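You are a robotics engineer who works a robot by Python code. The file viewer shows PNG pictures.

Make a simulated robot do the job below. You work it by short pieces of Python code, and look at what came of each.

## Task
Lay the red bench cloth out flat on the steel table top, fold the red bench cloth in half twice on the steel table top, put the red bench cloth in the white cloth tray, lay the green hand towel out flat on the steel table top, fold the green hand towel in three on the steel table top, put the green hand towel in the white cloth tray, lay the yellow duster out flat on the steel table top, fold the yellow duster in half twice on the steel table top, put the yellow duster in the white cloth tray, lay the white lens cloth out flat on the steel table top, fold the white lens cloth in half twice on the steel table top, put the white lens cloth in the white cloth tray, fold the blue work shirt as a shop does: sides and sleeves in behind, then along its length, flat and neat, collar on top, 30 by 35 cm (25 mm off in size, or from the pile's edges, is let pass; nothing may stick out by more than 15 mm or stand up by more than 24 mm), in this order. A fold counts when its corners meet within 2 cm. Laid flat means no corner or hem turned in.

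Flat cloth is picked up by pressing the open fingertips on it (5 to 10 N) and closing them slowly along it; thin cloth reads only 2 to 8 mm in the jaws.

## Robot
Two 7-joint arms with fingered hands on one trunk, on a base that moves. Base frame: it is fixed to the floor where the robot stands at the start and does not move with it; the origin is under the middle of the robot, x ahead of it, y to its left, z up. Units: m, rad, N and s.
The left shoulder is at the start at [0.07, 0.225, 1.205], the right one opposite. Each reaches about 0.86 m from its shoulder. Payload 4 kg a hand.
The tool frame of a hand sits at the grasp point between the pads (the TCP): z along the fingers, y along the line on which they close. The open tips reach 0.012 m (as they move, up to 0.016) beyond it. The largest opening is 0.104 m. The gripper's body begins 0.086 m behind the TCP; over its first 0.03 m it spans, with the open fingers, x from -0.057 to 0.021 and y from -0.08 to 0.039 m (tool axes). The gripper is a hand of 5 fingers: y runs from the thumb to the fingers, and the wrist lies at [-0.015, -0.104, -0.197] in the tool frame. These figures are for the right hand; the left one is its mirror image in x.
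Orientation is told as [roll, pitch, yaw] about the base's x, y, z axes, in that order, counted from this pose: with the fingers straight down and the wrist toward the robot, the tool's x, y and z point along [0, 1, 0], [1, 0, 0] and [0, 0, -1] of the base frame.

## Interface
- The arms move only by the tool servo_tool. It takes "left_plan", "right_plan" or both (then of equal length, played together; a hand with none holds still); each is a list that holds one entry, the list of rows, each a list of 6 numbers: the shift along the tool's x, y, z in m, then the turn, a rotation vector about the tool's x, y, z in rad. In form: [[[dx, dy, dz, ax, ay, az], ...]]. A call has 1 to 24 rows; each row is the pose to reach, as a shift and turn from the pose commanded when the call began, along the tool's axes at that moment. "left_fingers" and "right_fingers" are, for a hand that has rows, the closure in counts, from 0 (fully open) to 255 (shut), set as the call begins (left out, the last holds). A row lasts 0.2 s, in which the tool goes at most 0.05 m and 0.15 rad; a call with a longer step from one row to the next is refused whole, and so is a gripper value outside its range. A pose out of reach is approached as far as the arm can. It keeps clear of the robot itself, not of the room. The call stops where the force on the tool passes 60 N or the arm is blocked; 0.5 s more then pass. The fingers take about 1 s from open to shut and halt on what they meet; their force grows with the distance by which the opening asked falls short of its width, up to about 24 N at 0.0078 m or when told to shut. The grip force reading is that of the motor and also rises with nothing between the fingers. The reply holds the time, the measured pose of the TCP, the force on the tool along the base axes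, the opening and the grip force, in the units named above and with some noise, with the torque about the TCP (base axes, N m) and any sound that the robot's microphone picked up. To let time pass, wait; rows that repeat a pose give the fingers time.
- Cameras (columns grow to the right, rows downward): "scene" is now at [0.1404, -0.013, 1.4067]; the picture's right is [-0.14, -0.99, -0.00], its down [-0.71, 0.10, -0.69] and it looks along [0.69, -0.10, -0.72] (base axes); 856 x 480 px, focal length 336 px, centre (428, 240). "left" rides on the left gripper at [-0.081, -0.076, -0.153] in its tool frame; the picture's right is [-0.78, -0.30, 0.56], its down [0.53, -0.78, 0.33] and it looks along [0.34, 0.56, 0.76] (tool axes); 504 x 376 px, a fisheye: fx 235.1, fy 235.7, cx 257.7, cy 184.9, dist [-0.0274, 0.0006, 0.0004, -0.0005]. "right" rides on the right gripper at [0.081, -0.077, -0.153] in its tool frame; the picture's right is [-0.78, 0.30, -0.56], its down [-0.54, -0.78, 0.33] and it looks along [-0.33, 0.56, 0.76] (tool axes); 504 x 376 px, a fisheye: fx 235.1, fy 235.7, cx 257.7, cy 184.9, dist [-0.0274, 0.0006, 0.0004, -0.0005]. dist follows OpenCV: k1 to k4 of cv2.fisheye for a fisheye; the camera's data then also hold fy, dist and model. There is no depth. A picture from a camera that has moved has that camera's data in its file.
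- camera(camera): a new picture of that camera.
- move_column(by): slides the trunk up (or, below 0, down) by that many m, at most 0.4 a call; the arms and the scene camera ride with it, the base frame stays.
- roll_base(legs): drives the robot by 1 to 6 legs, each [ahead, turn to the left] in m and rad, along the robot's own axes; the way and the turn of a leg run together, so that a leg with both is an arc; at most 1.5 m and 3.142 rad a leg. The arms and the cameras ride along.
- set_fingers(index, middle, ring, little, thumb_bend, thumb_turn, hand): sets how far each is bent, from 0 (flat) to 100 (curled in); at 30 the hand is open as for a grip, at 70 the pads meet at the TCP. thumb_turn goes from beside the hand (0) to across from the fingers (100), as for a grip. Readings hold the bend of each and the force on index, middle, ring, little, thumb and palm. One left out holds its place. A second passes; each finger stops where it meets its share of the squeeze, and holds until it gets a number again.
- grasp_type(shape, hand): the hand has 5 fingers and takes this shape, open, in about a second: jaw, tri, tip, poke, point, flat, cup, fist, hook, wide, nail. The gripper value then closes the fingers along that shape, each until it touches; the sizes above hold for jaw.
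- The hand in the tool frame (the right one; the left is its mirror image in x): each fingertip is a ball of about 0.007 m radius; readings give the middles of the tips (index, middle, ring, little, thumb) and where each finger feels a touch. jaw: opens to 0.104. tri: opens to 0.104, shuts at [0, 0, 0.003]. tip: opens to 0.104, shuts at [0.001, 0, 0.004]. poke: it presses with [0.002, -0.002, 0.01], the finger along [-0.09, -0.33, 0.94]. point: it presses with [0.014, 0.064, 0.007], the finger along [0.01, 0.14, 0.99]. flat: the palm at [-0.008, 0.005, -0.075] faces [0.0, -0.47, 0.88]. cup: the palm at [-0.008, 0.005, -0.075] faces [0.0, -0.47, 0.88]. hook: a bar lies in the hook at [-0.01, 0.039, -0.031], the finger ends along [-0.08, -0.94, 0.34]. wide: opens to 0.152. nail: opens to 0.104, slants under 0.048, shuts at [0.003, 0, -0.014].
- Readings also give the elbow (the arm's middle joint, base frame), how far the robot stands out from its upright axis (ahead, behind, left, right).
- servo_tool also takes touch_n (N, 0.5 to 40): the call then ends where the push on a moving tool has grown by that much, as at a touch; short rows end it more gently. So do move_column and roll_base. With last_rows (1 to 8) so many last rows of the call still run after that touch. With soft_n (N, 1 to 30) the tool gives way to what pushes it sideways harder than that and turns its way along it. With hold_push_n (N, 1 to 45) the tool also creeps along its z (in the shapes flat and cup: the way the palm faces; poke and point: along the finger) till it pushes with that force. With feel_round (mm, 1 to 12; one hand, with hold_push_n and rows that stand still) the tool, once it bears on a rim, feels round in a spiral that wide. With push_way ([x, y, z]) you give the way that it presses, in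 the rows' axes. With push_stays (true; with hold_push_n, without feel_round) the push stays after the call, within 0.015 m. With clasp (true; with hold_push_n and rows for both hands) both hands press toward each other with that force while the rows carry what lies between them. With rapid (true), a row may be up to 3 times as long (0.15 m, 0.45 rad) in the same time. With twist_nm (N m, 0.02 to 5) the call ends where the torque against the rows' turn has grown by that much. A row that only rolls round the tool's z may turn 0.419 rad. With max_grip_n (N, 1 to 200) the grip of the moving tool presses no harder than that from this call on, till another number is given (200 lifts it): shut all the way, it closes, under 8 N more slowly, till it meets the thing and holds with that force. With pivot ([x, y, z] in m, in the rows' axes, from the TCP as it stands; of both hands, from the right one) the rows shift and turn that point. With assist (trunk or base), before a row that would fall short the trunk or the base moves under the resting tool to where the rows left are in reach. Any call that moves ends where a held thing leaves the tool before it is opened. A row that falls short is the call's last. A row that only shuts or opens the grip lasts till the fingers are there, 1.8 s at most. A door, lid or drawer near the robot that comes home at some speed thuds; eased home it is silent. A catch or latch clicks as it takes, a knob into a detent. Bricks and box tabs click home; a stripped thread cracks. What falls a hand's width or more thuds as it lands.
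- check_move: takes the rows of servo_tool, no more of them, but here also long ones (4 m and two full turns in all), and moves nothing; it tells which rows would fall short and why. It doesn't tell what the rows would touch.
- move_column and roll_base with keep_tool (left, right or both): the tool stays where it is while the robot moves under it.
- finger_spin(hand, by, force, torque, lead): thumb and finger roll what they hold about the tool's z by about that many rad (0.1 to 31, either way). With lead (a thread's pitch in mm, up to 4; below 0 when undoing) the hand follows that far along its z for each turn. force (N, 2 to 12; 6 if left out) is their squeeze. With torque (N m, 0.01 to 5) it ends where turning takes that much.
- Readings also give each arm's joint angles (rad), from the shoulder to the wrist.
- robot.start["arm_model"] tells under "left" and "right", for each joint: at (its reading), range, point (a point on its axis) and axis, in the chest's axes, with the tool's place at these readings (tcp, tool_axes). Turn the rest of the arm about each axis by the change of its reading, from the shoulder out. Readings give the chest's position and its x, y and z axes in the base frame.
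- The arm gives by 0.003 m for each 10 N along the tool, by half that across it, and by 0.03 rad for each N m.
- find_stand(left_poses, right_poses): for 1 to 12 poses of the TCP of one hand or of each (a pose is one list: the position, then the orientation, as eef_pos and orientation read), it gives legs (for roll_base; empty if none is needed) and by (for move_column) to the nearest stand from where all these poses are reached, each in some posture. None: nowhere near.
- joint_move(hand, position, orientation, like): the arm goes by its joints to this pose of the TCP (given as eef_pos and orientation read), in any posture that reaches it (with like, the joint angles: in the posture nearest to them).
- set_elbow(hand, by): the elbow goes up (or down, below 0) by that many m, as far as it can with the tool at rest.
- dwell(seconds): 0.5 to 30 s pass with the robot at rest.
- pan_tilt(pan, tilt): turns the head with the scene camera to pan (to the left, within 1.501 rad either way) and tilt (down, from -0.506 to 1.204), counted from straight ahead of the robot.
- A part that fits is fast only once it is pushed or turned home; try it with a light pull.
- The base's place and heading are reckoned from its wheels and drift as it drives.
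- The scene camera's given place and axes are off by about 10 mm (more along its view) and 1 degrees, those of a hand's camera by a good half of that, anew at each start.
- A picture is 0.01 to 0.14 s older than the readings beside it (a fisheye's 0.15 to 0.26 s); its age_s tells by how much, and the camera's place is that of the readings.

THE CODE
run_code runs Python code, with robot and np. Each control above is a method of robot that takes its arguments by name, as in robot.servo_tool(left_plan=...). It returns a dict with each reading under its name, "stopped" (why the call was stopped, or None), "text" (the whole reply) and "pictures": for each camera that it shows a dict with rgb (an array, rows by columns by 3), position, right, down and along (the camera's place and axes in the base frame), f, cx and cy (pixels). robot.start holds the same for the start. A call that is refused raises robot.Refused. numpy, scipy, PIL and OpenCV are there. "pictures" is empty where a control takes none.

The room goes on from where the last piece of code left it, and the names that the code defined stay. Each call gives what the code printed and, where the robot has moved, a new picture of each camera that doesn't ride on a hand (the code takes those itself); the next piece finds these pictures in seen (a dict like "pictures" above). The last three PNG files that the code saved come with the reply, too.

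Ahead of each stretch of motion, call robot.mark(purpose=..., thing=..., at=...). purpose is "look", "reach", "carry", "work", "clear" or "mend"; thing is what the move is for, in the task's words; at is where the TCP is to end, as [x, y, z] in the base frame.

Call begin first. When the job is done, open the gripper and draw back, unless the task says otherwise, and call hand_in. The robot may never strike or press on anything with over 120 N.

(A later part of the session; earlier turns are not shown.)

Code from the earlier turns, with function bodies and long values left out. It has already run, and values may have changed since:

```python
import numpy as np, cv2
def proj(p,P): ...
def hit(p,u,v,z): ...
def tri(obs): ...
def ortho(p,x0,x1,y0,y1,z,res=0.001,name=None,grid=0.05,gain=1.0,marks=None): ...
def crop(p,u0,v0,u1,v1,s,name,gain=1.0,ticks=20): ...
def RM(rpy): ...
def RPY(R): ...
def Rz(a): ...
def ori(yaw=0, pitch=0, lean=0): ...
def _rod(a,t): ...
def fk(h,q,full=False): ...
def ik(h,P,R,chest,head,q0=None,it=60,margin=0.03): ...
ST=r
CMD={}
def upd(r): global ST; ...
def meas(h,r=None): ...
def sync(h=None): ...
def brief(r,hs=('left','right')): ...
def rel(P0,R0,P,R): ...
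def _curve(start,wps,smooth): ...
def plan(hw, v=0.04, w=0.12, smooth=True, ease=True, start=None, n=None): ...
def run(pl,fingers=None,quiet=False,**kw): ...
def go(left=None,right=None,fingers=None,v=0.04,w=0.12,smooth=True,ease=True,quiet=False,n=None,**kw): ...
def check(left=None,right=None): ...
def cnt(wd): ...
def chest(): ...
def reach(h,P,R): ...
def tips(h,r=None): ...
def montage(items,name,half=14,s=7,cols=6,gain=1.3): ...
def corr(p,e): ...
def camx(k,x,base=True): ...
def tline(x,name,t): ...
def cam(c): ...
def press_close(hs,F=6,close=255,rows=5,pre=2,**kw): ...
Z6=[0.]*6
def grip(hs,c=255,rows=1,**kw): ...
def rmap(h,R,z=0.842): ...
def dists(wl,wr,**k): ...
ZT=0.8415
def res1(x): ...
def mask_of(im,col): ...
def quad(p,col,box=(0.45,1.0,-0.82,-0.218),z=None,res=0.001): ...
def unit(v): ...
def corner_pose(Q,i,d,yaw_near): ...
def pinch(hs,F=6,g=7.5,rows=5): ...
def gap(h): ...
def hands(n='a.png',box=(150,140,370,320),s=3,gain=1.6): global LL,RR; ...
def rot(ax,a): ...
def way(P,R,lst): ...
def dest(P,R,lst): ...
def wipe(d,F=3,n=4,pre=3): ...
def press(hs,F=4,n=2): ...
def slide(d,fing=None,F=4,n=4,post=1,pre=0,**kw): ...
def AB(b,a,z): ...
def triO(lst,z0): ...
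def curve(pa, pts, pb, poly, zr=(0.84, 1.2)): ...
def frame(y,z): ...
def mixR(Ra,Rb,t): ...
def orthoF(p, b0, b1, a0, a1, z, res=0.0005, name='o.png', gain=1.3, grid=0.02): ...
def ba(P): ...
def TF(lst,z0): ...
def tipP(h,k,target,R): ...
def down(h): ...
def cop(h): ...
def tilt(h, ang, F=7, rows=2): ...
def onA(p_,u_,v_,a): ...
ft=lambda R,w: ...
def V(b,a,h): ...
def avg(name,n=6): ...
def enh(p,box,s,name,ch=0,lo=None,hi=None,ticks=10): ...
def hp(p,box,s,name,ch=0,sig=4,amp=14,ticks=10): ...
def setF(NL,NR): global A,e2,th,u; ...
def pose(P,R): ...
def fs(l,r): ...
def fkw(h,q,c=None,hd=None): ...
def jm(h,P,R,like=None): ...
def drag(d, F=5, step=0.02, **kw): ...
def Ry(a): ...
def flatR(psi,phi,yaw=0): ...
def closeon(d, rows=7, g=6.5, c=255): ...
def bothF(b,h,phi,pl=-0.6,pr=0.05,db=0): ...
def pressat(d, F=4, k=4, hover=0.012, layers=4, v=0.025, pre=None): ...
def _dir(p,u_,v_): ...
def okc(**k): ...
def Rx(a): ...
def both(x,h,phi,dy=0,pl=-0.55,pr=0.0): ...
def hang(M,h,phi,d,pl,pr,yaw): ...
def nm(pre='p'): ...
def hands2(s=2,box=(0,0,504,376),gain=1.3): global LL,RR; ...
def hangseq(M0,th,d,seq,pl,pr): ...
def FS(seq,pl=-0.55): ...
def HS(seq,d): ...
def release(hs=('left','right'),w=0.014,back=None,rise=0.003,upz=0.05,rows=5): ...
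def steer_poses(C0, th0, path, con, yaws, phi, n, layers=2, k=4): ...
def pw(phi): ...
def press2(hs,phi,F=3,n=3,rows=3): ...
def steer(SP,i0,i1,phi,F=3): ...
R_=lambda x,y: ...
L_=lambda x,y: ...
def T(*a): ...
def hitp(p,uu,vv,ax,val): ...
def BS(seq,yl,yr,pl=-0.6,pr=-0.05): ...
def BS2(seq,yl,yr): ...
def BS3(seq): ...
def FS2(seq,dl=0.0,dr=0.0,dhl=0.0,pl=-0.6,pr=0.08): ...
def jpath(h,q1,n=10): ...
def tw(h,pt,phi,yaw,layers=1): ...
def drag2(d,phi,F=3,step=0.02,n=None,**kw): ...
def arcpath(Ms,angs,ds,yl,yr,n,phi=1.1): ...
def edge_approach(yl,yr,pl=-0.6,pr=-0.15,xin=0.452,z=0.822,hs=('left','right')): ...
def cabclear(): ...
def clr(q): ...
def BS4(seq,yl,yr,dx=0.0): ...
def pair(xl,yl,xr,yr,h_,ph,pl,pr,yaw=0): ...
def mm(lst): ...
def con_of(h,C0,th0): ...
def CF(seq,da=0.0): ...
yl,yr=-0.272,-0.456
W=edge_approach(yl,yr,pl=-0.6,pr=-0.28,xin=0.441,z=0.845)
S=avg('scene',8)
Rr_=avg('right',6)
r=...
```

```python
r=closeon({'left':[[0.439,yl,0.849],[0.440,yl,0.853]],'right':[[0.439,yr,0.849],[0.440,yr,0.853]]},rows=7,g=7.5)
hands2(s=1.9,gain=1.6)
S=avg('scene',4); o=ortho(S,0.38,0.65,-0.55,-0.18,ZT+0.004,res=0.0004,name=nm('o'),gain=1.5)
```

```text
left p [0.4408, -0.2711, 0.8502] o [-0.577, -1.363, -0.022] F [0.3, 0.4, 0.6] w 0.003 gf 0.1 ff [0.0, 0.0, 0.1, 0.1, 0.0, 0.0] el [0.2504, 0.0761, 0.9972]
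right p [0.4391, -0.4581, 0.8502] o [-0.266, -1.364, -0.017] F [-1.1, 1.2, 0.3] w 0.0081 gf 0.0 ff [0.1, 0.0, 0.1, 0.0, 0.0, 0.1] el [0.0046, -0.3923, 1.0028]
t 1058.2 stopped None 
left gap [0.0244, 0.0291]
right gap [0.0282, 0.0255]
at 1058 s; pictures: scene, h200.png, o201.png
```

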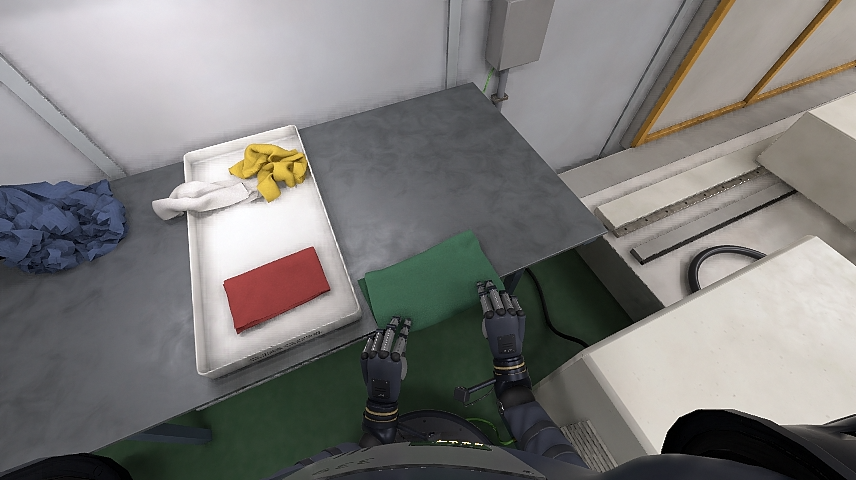

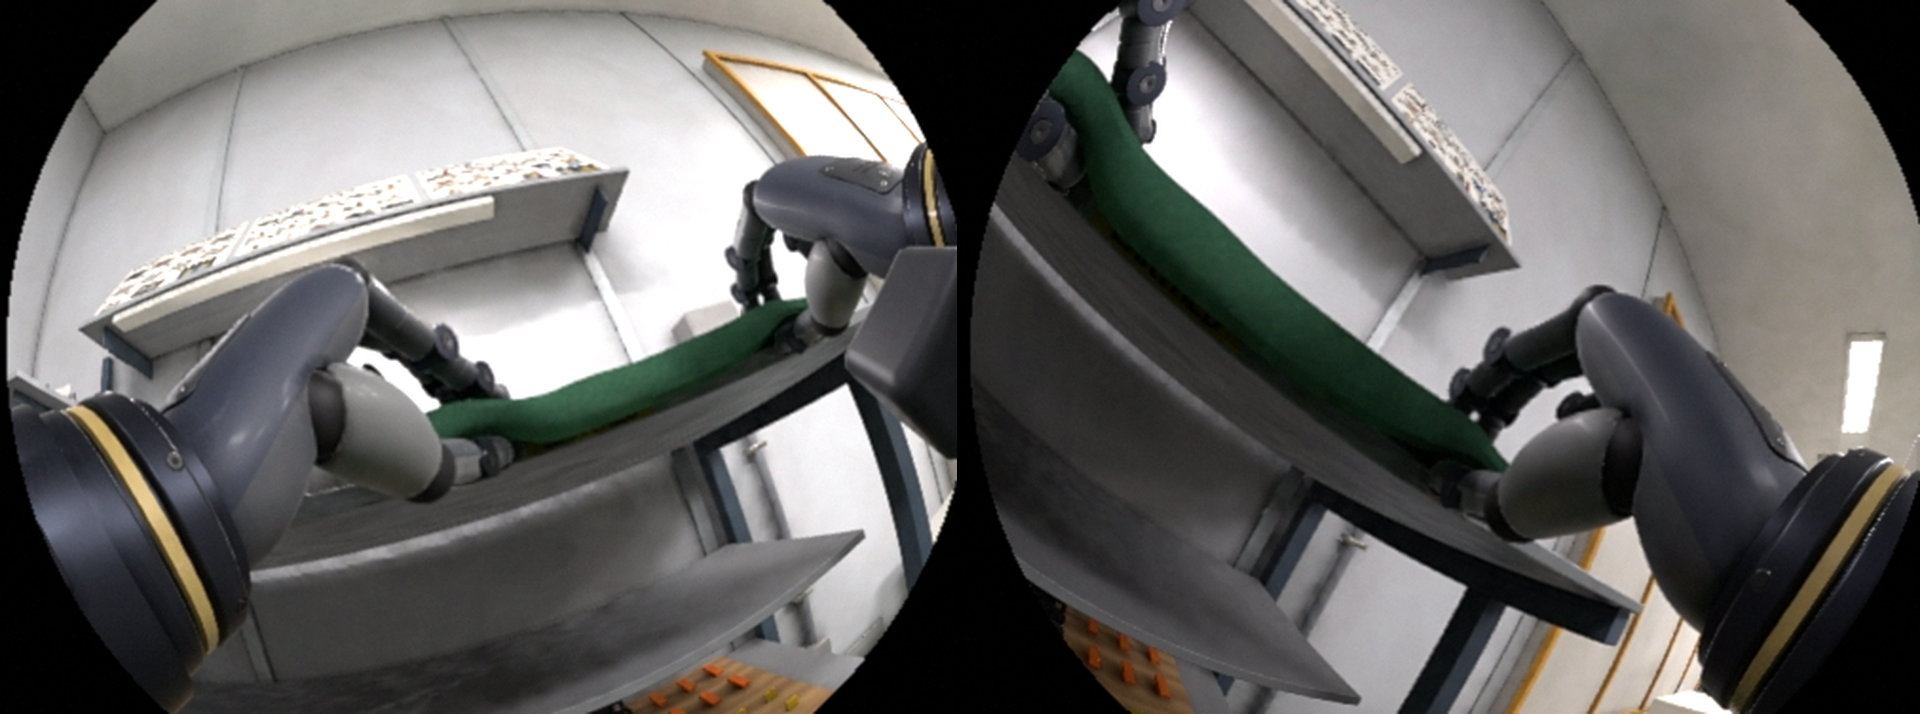

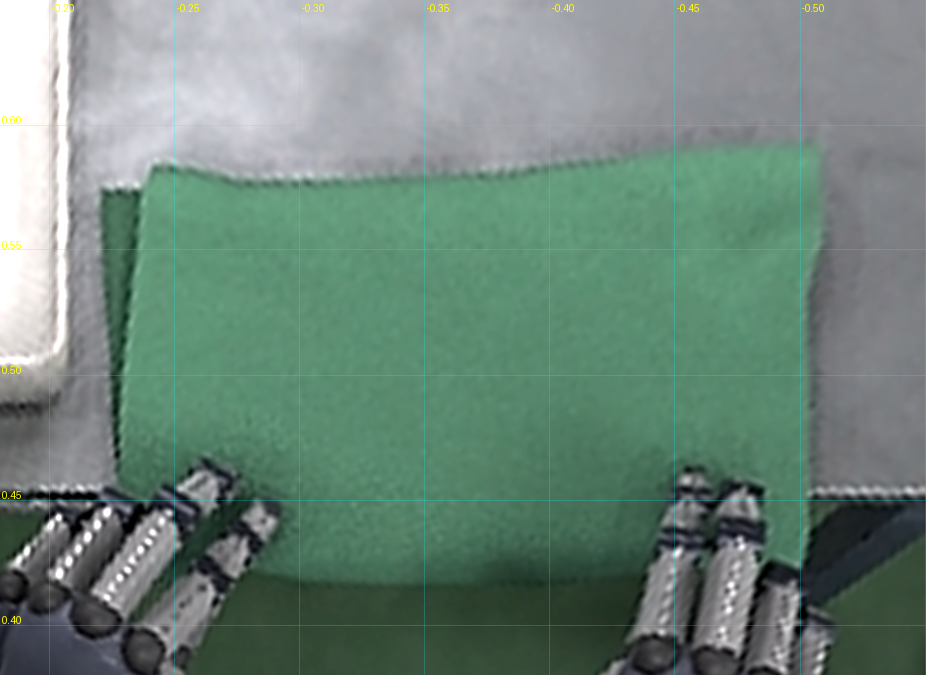

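```python
r=upd(robot.servo_tool(left_plan=[[Z6]*2],right_plan=[[Z6]*2],left_fingers=255,right_fingers=255,max_grip_n=7.5)); brief(r); print(gap('left'),gap('right'))
if min(ST['left_grip_force'] if 'left_grip_force' in ST else 9,9)>3 and min(gap('left')+gap('right'))>0.019:
    robot.mark(purpose='carry',thing='green hand towel',at=[0.73,0.04,0.88])
    seq=[(0.452,0.045,0.3,0,-0.58,-0.26),(0.49,0.11,0.5,0,-0.5,-0.15),(0.535,0.17,0.68,0,-0.4,0.0),(0.55,0.225,0.78,0.0,-0.3,0.1)]
    WL,WR=BS2(seq,yl,yr)
    r=go(left=WL,right=WR,v=0.03); print(gap('left'),gap('right'))
    hands2(s=1.9,gain=1.6)
```

```text
left p [0.4401, -0.2722, 0.8509] o [-0.592, -1.366, -0.007] F [-0.4, -0.1, 2.6] w 0.0018 gf 7.8 ff [0.0, 0.1, 0.0, 0.0, 0.0, 0.1] el [0.2489, 0.0736, 0.9953]
right p [0.4398, -0.4574, 0.8514] o [-0.264, -1.366, -0.018] F [-0.7, 1.3, 2.6] w 0.0009 gf 8.1 ff [0.0, 0.0, 0.1, 0.0, 0.0, 0.0] el [0.0046, -0.3923, 1.0028]
t 1059.3 stopped None 
[0.0234, 0.0243] [0.0218, 0.0235]
left p [0.5492, -0.2726, 1.0675] o [-0.3, -0.794, 0.0] F [-0.1, -0.5, 0.1] w 0.0008 gf 7.4 ff [0.0, 0.0, 0.1, 0.0, 0.0, 0.0] el [0.2439, 0.0654, 0.9962]
right p [0.5513, -0.4556, 1.0691] o [0.094, -0.789, 0.005] F [0.7, 0.5, 0.4] w 0.0009 gf 7.9 ff [0.0, 0.0, 0.0, 0.1, 0.0, 0.0] el [0.0558, -0.4874, 1.0034]
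t 1062.1 stopped None 
[0.0221, 0.0239] [0.0222, 0.0237]
at 1063 s; pictures: scene, h202.png
```

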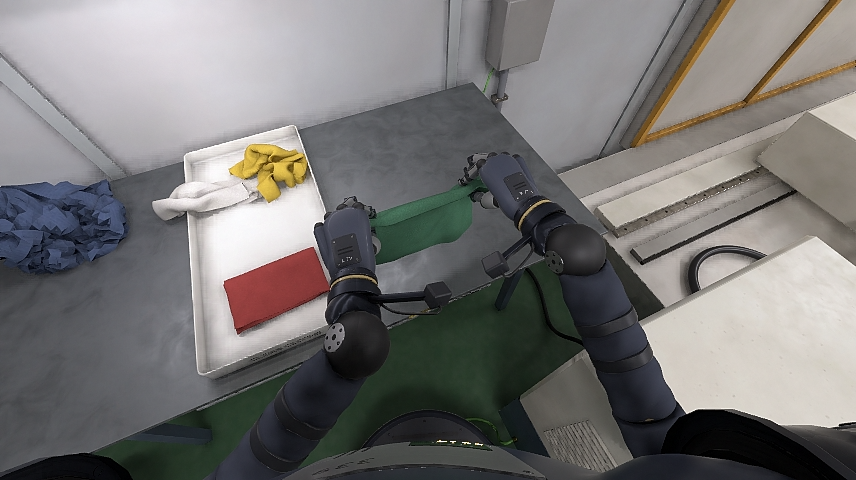

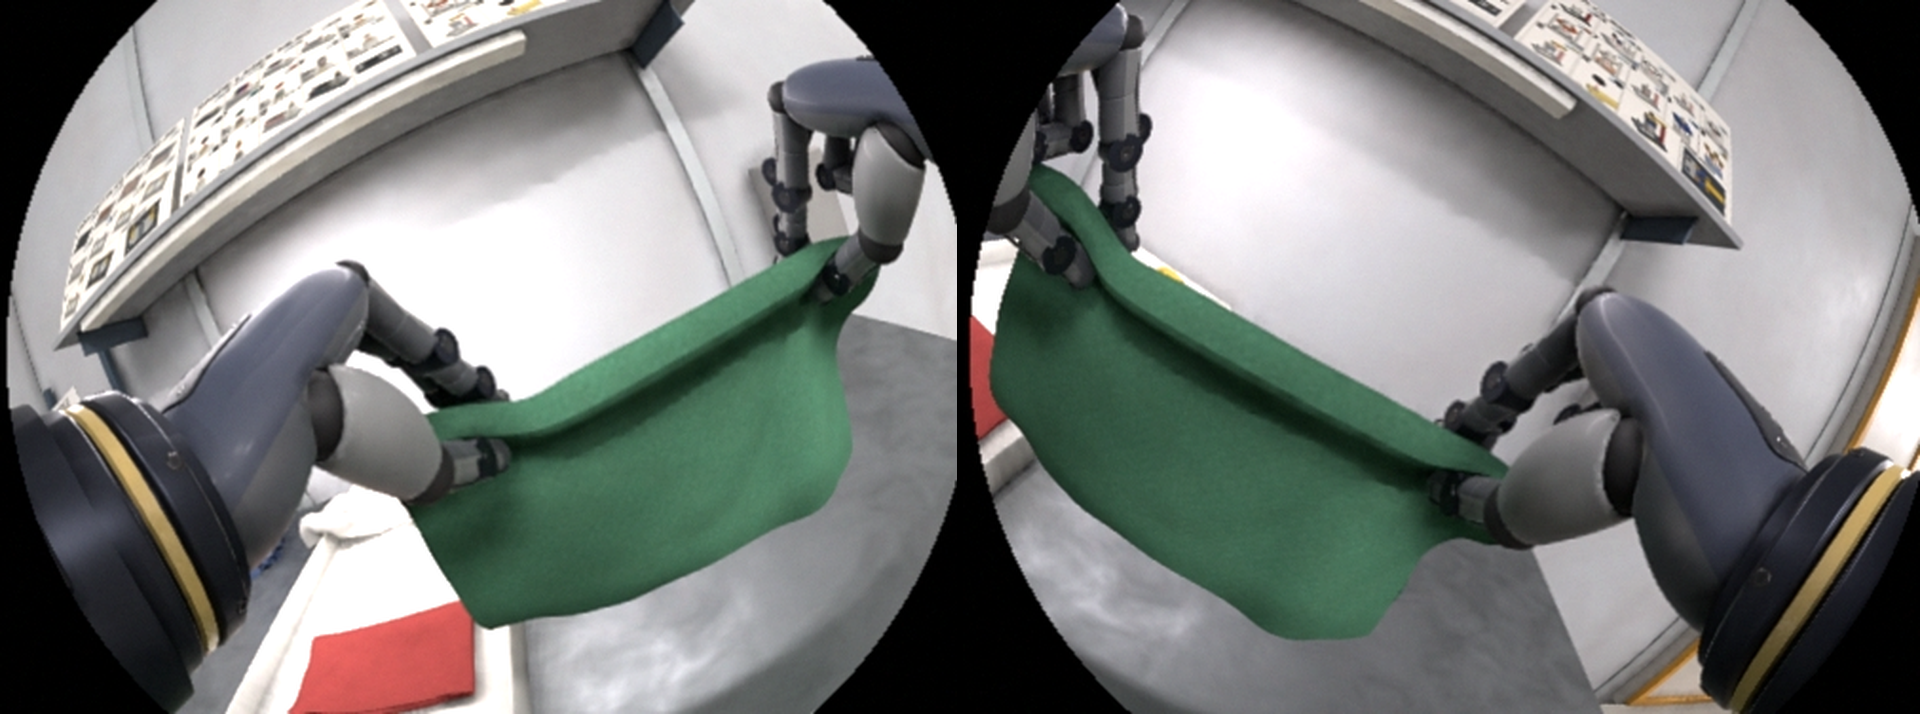

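```python
r=upd(robot.roll_base(legs=[[0.14,0.25]])); sync(); brief(r); print(gap('left'),gap('right'))
print([ (k,ST[k]) for k in ST if 'base' in k or 'chest' in k or 'stand' in k or 'extent' in k])
S=avg('scene',4); o=ortho(S,0.45,1.15,-0.55,0.25,ZT+0.006,res=0.0007,name=nm('o'),gain=1.0)
```

```text
left p [0.691, -0.1868, 1.0681] o [-0.296, -0.797, 0.261] F [-0.6, -0.4, -0.8] w 0.0008 gf 7.3 ff [0.0, 0.1, 0.0, 0.0, 0.0, 0.1] el [0.3106, 0.059, 0.9972]
right p [0.7407, -0.3627, 1.0676] o [0.093, -0.79, 0.268] F [-0.3, 0.9, -1.1] w 0.0009 gf 7.2 ff [0.1, 0.0, 0.0, 0.1, 0.0, 0.0] el [0.269, -0.5269, 1.0056]
t 1065.7 stopped None 
[0.0221, 0.0239] [0.0214, 0.0242]
[('stands out', [0.545, 0.27, 0.35, 0.38]), ('chest position', [0.2337, -0.2059, 1.323]), ('chest axes', [[0.9946, -0.1037, 0.0006], [0.1037, 0.9946, 0.0004], [-0.0007, -0.0003, 1.0]])]
at 1068 s; pictures: scene, o203.png
```

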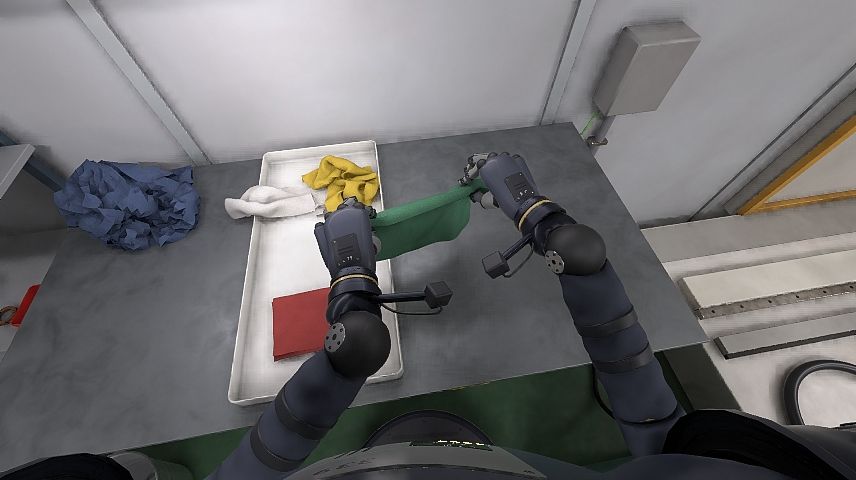

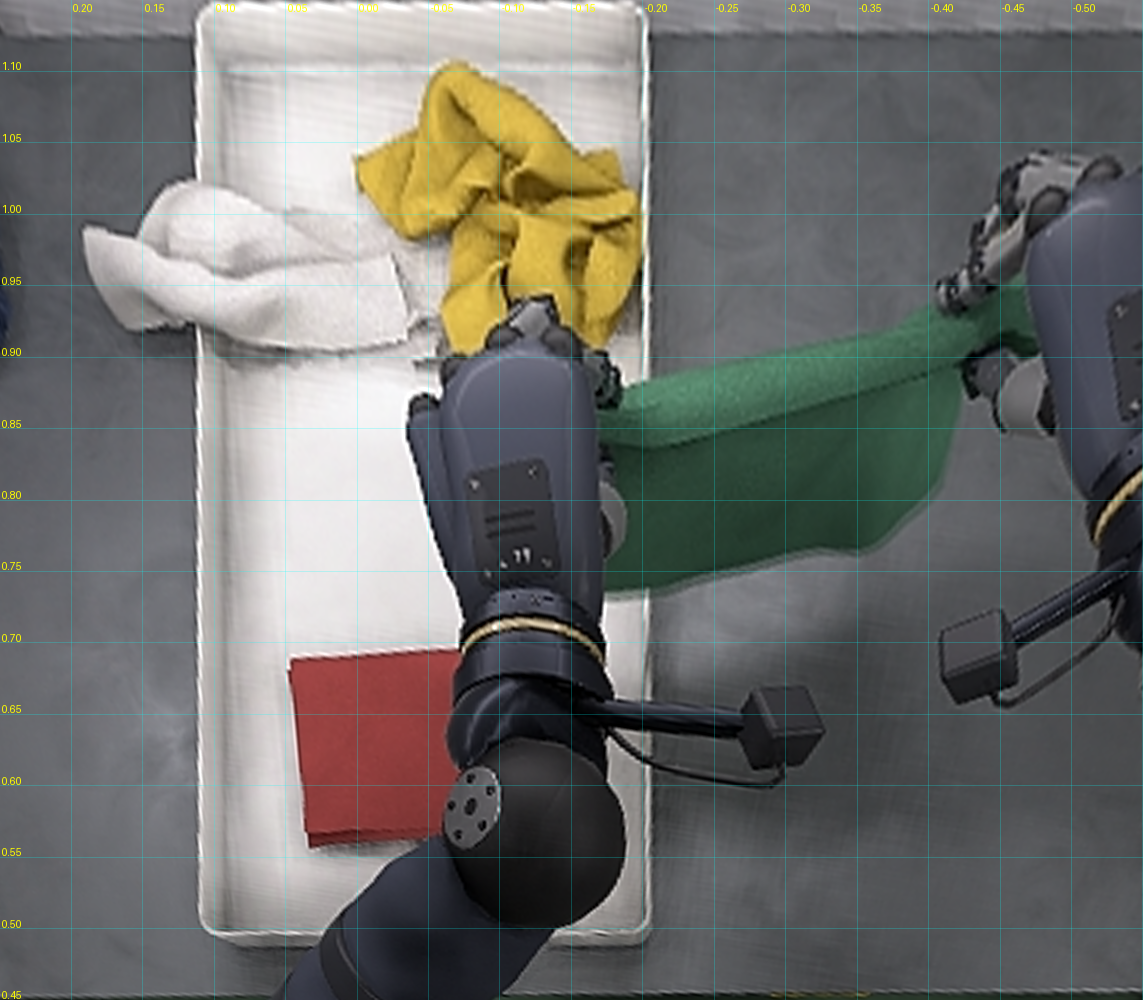

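```python
d=np.linalg.norm(CMD['left'][0]-CMD['right'][0]); print(d)
seq=[((0.76,-0.19),0.228,0.78,-0.3,0.1,0.18),((0.815,-0.08),0.222,0.76,-0.25,0.2,0.05),((0.838,-0.046),0.205,0.75,-0.2,0.25,0.0),((0.842,-0.046),0.178,0.75,-0.2,0.25,0.0)]
WL,WR=HS(seq,d)
seq_b=[((0.80,-0.046),0.125,0.8,-0.15,0.2,0.0),((0.755,-0.046),0.075,0.9,-0.1,0.15,0.0),((0.727,-0.046),0.04,1.0,-0.1,0.15,0.0)]
WLb,WRb=HS(seq_b,d)
r=check(left=WL+WLb,right=WR+WRb)
```

```text
0.1827871713222786
every row is in reach
left fingertips at the last pose, as now bent (base frame): [[0.732, 0.036, 0.88], [0.736, 0.054, 0.88], [0.691, 0.078, 0.932], [0.688, 0.089, 0.934], [0.716, 0.046, 0.868]]
right fingertips at the last pose, as now bent (base frame): [[0.732, -0.129, 0.882], [0.735, -0.145, 0.881], [0.69, -0.172, 0.931], [0.688, -0.184, 0.934], [0.716, -0.137, 0.87]]
at 1070 s; pictures: scene
```

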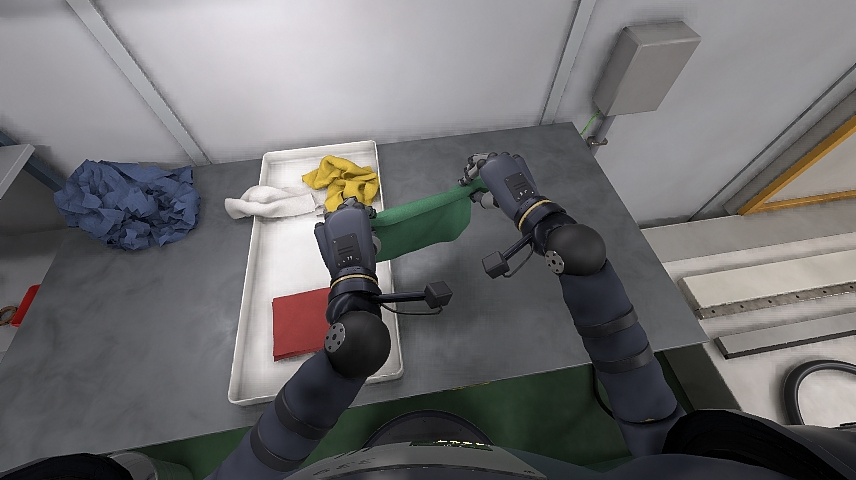

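```python
r=go(left=WL,right=WR,v=0.028); print(gap('left'),gap('right'))
hands2(s=1.9,gain=1.15)
S=avg('scene',4); o=ortho(S,0.6,1.1,-0.3,0.2,ZT+0.006,res=0.0006,name=nm('o'),gain=1.0)
```

```text
left p [0.8446, 0.0454, 1.02] o [-0.204, -0.817, 0.005] F [-0.7, -1.7, 0.1] w 0.0008 gf 7.9 ff [0.0, 0.1, 0.0, 0.0, 0.0, 0.0] el [0.356, 0.2359, 1.0843]
right p [0.8426, -0.136, 1.0226] o [0.243, -0.82, 0.003] F [0.5, 1.7, -0.5] w 0.0004 gf 7.4 ff [0.0, 0.1, 0.0, 0.1, 0.0, 0.1] el [0.4769, -0.4717, 1.0621]
t 1075.3 stopped None 
[0.0221, 0.0239] [0.0222, 0.0238]
at 1076 s; pictures: scene, h204.png, o205.png
```

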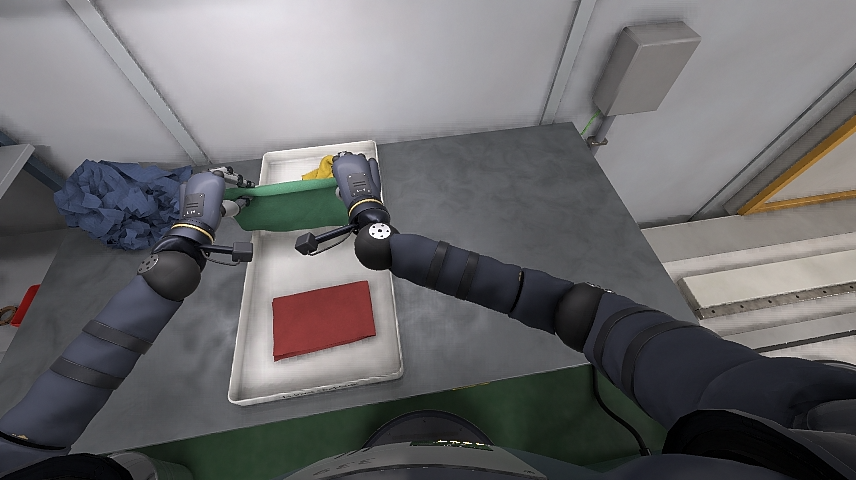

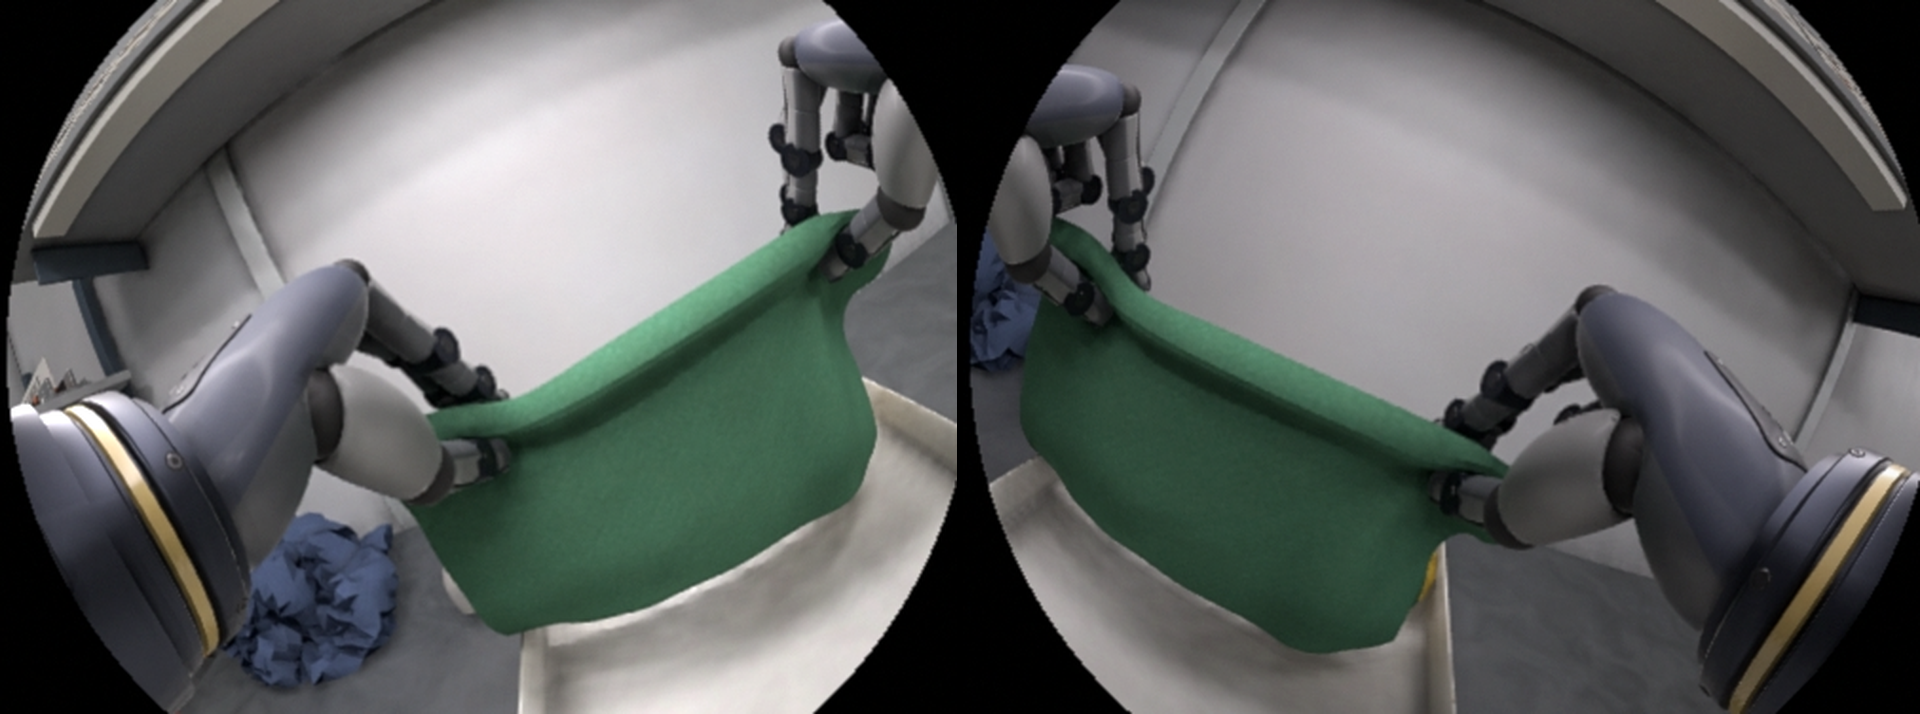

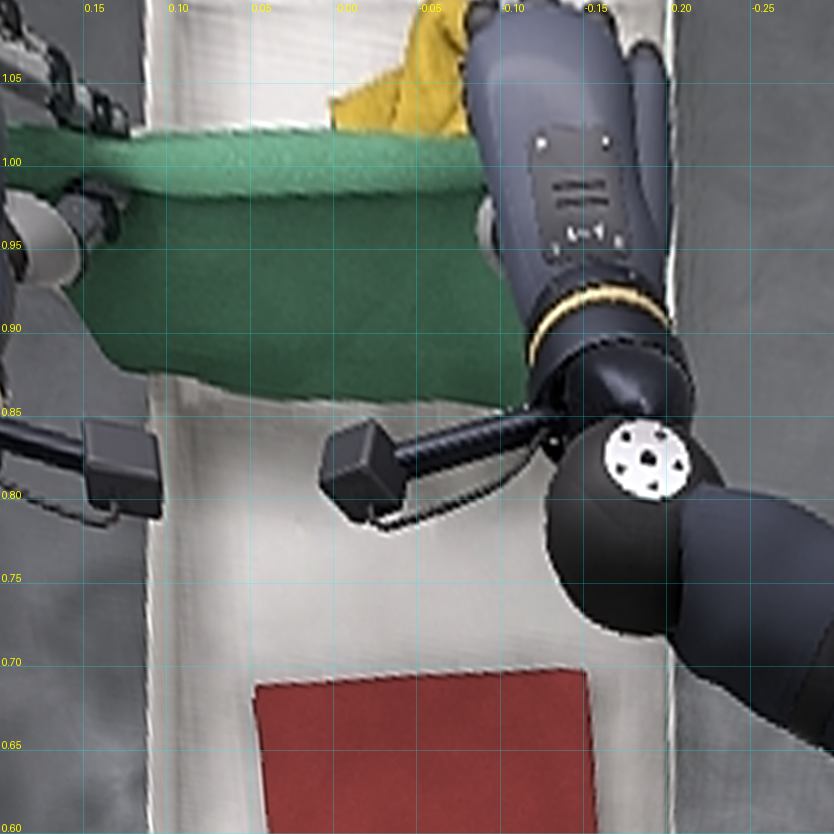

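```python
uv=proj(S,np.array([0.878,0.131,ZT+0.006])); print(uv)
T(L_(505,635),(S,uv[0],uv[1])); T(L_(505,635),R_(1024,435))
T(R_(1395,638),L_(876,432)); T(R_(1395,638),L_(856,495)); T(R_(1310,652),L_(856,495))
for pt in [(519,635),(520,710)]: print('rimL',hit(*L_(*pt),0.885).round(4))
for pt in [(1445,545),(1453,705)]: print('rimR',hit(*R_(*pt),0.885).round(4))
for pt in [(549,660),(549,710)]: print('floorL',hit(*L_(*pt),0.846).round(4))
for pt in [(1428,640),(1432,705)]: print('floorR',hit(*R_(*pt),0.846).round(4))
```

```text
[243.6818 230.6442]
[0.8641 0.1181 0.8645] [0.0031, 0.0031]
[0.8377 0.0986 0.8928] [0.0016, 0.0016]
[ 0.8667 -0.1682  0.8729] [0.0009, 0.0009]
[ 0.96   -0.2028  0.7508] [0.0184, 0.0184]
[ 0.8267 -0.1182  0.8784] [0.0007, 0.0007]
rimL [0.8397 0.0927 0.885 ]
rimL [0.7824 0.0896 0.885 ]
rimR [ 0.9817 -0.202   0.885 ]
rimR [ 0.8145 -0.2002  0.885 ]
floorL [0.8451 0.0909 0.846 ]
floorL [0.8033 0.0911 0.846 ]
floorR [ 0.9022 -0.204   0.846 ]
floorR [ 0.8394 -0.2062  0.846 ]
at 1076 s; pictures: none, as the robot has not moved
```

```python
yc=-0.059
seq=[((0.848,yc),0.172,0.75,-0.2,0.25,0.0),((0.842,yc),0.145,0.76,-0.2,0.25,0.0),((0.80,yc),0.115,0.8,-0.15,0.2,0.0),((0.76,yc),0.078,0.88,-0.1,0.15,0.0)]
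WL,WR=HS(seq,d)
r=go(left=WL,right=WR,v=0.018); print(gap('left'),gap('right'))
hands2(s=1.9,gain=1.15)
S=avg('scene',4); o=ortho(S,0.6,1.1,-0.3,0.2,ZT+0.012,res=0.0006,name=nm('o'),gain=1.0)
```

```text
left p [0.7606, 0.0317, 0.921] o [-0.102, -0.69, 0.004] F [0.0, -1.8, 0.3] w 0.0007 gf 7.7 ff [0.0, 0.1, 0.0, 0.0, 0.1, 0.0] el [0.2786, 0.2012, 1.0567]
right p [0.762, -0.1507, 0.9207] o [0.144, -0.687, 0.002] F [-0.3, 1.6, -0.7] w 0.0003 gf 7.3 ff [0.0, 0.1, 0.1, 0.0, 0.0, 0.0] el [0.4239, -0.4743, 1.0279]
t 1079.6 stopped None 
[0.0221, 0.0239] [0.0222, 0.0238]
at 1080 s; pictures: scene, h206.png, o207.png
```

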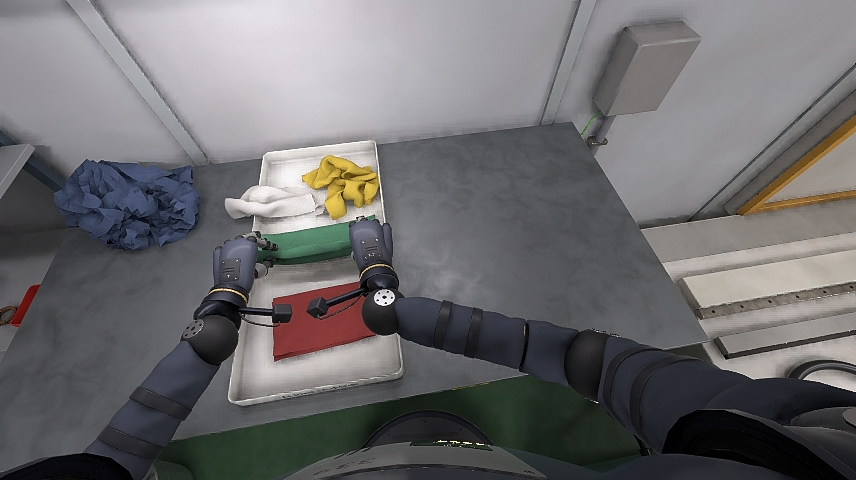

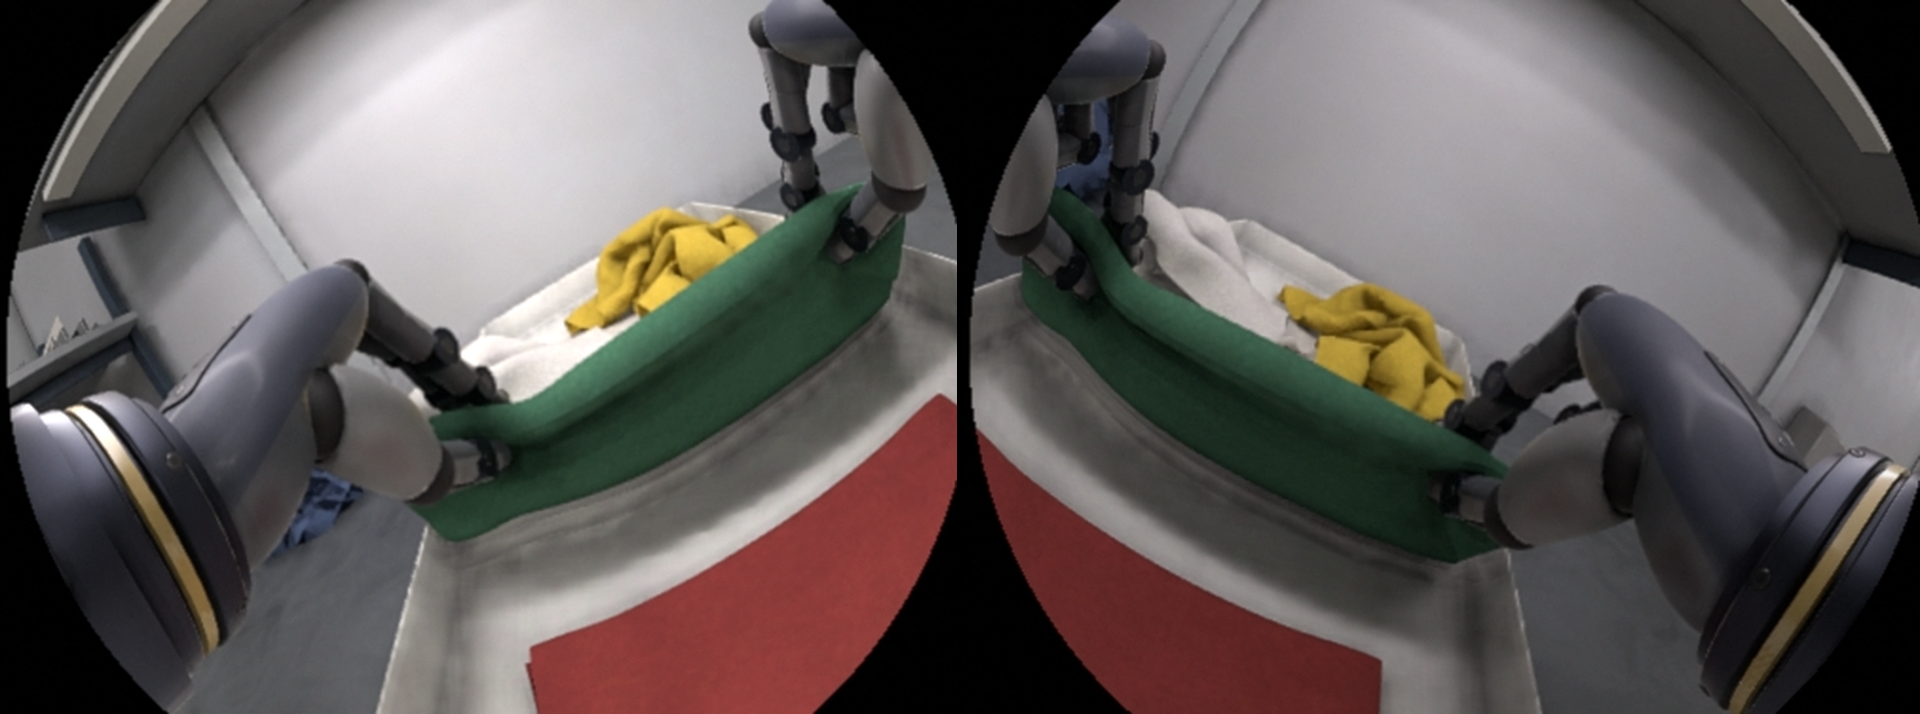

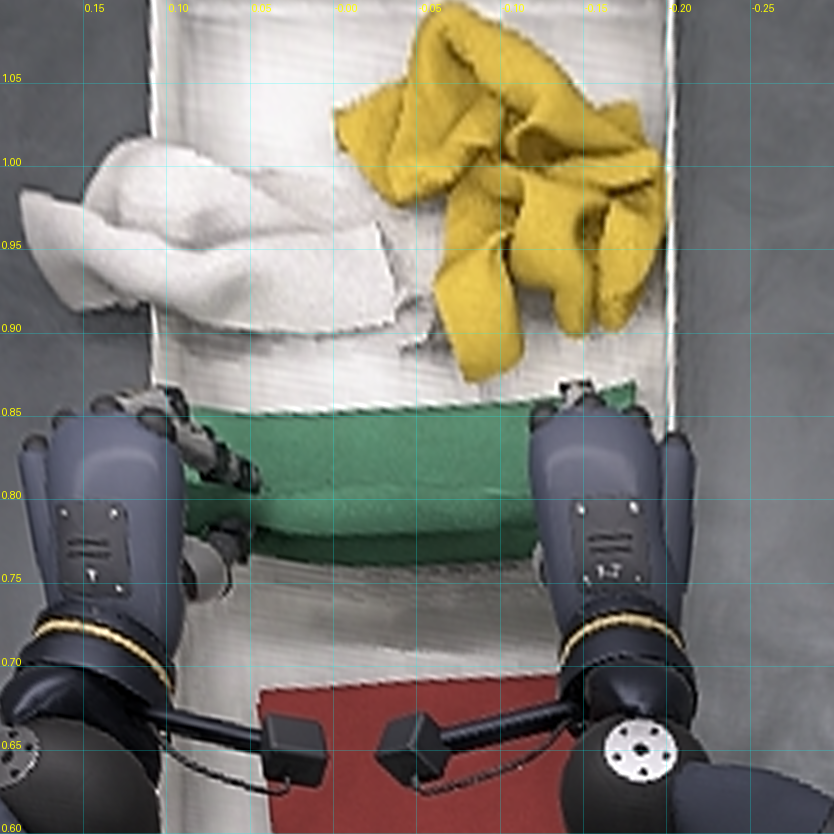

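```python
seq=[((0.732,yc),0.056,0.92,-0.1,0.15,0.01),((0.714,yc),0.040,0.95,-0.1,0.15,0.02),((0.733,yc),0.034,0.95,-0.1,0.15,0.02)]
WL,WR=HS(seq,d)
r=go(left=WL[:2],right=WR[:2],v=0.018,quiet=True)
r=go(left=WL[2:],right=WR[2:],n=3); print(gap('left'),gap('right'))
hands2(s=1.9,gain=1.15)
S=avg('scene',4); o=ortho(S,0.6,1.1,-0.3,0.2,ZT+0.018,res=0.0006,name=nm('o'),gain=1.0)
```

```text
left p [0.7321, 0.0312, 0.8739] o [-0.104, -0.621, 0.025] F [0.1, -2.4, 0.9] w 0.0007 gf 7.7 ff [0.0, 0.0, 0.0, 0.0, 0.0, 0.0] el [0.2553, 0.1794, 1.0502]
right p [0.7351, -0.1511, 0.8776] o [0.15, -0.622, 0.016] F [-1.4, 0.2, -1.1] w 0.0004 gf 7.7 ff [0.0, 0.0, 0.0, 0.1, 0.0, 0.0] el [0.4059, -0.4776, 1.019]
t 1082.8 stopped None 
[0.0221, 0.0231] [0.0214, 0.0226]
at 1083 s; pictures: scene, h208.png, o209.png
```

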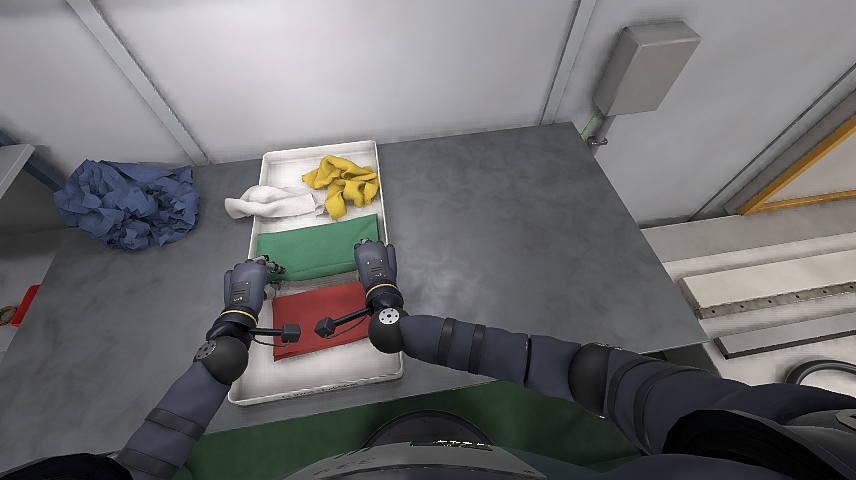

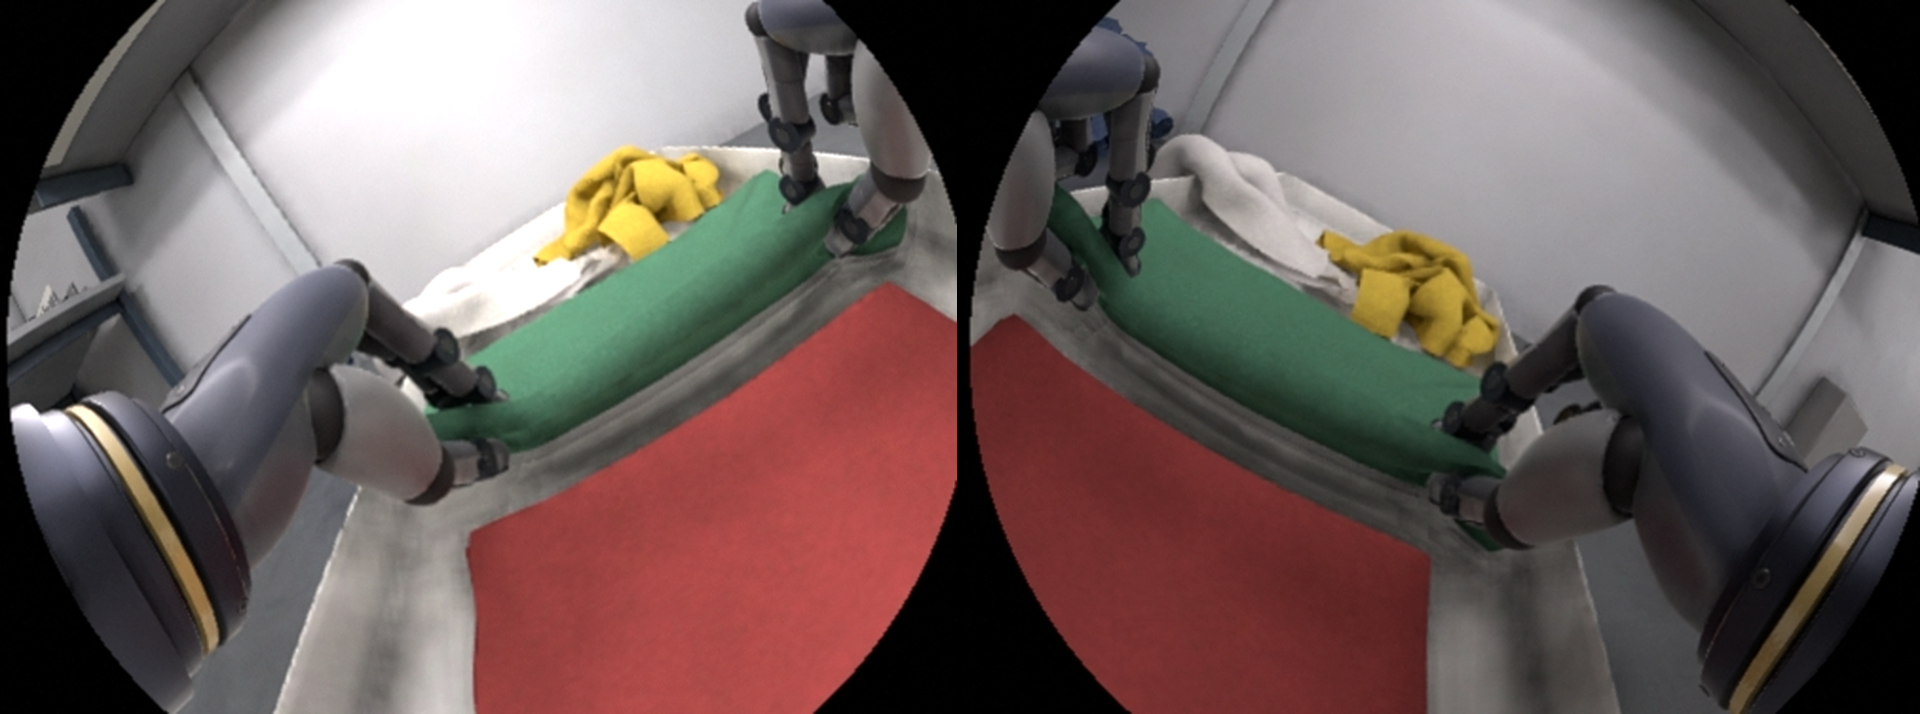

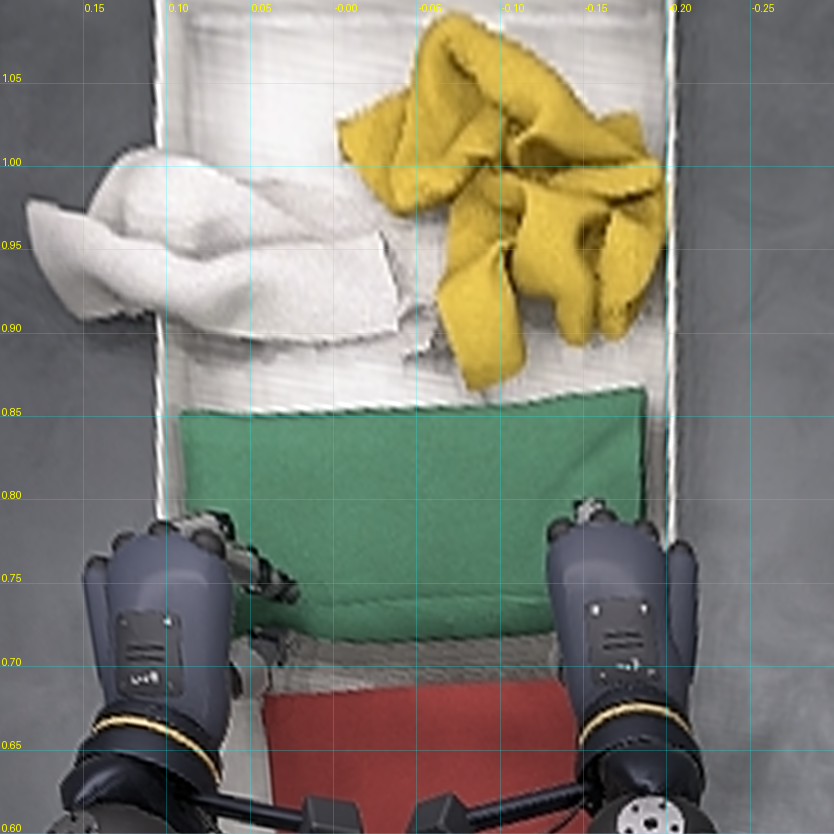

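```python
robot.mark(purpose='clear',thing='green hand towel',at=[0.69,0.03,0.95])
release(w=0.026,rise=0.005,rows=4)
W2={}
for h in ('left','right'):
    P,R=CMD[h]; W2[h]=[(P+np.array([-0.014,0,0.006]),R),(P+np.array([-0.034,0,0.016]),R),(P+np.array([-0.046,0,0.06]),R)]
r=go(left=W2['left'],right=W2['right'],v=0.016)
hands2(s=1.9,gain=1.15)
S=avg('scene',4); o=ortho(S,0.5,1.1,-0.3,0.2,ZT+0.018,res=0.0006,name=nm('o'),gain=1.0)
```

```text
[[0.0433, 0.0444], [0.043, 0.0428]]
left p [0.6843, 0.0319, 0.94] o [-0.105, -0.618, 0.024] F [0.6, 0.3, 0.8] w 0.0277 gf 0.1 ff [0.0, 0.0, 0.0, 0.1, 0.0, 0.0] el [0.2236, 0.2167, 1.0911]
right p [0.6895, -0.1506, 0.9432] o [0.149, -0.618, 0.017] F [-0.6, 0.8, -0.1] w 0.0271 gf 0.1 ff [0.0, 0.0, 0.0, 0.0, 0.0, 0.0] el [0.3903, -0.4935, 1.0187]
t 1086.0 stopped None
at 1086 s; pictures: scene, h210.png, o211.png
```

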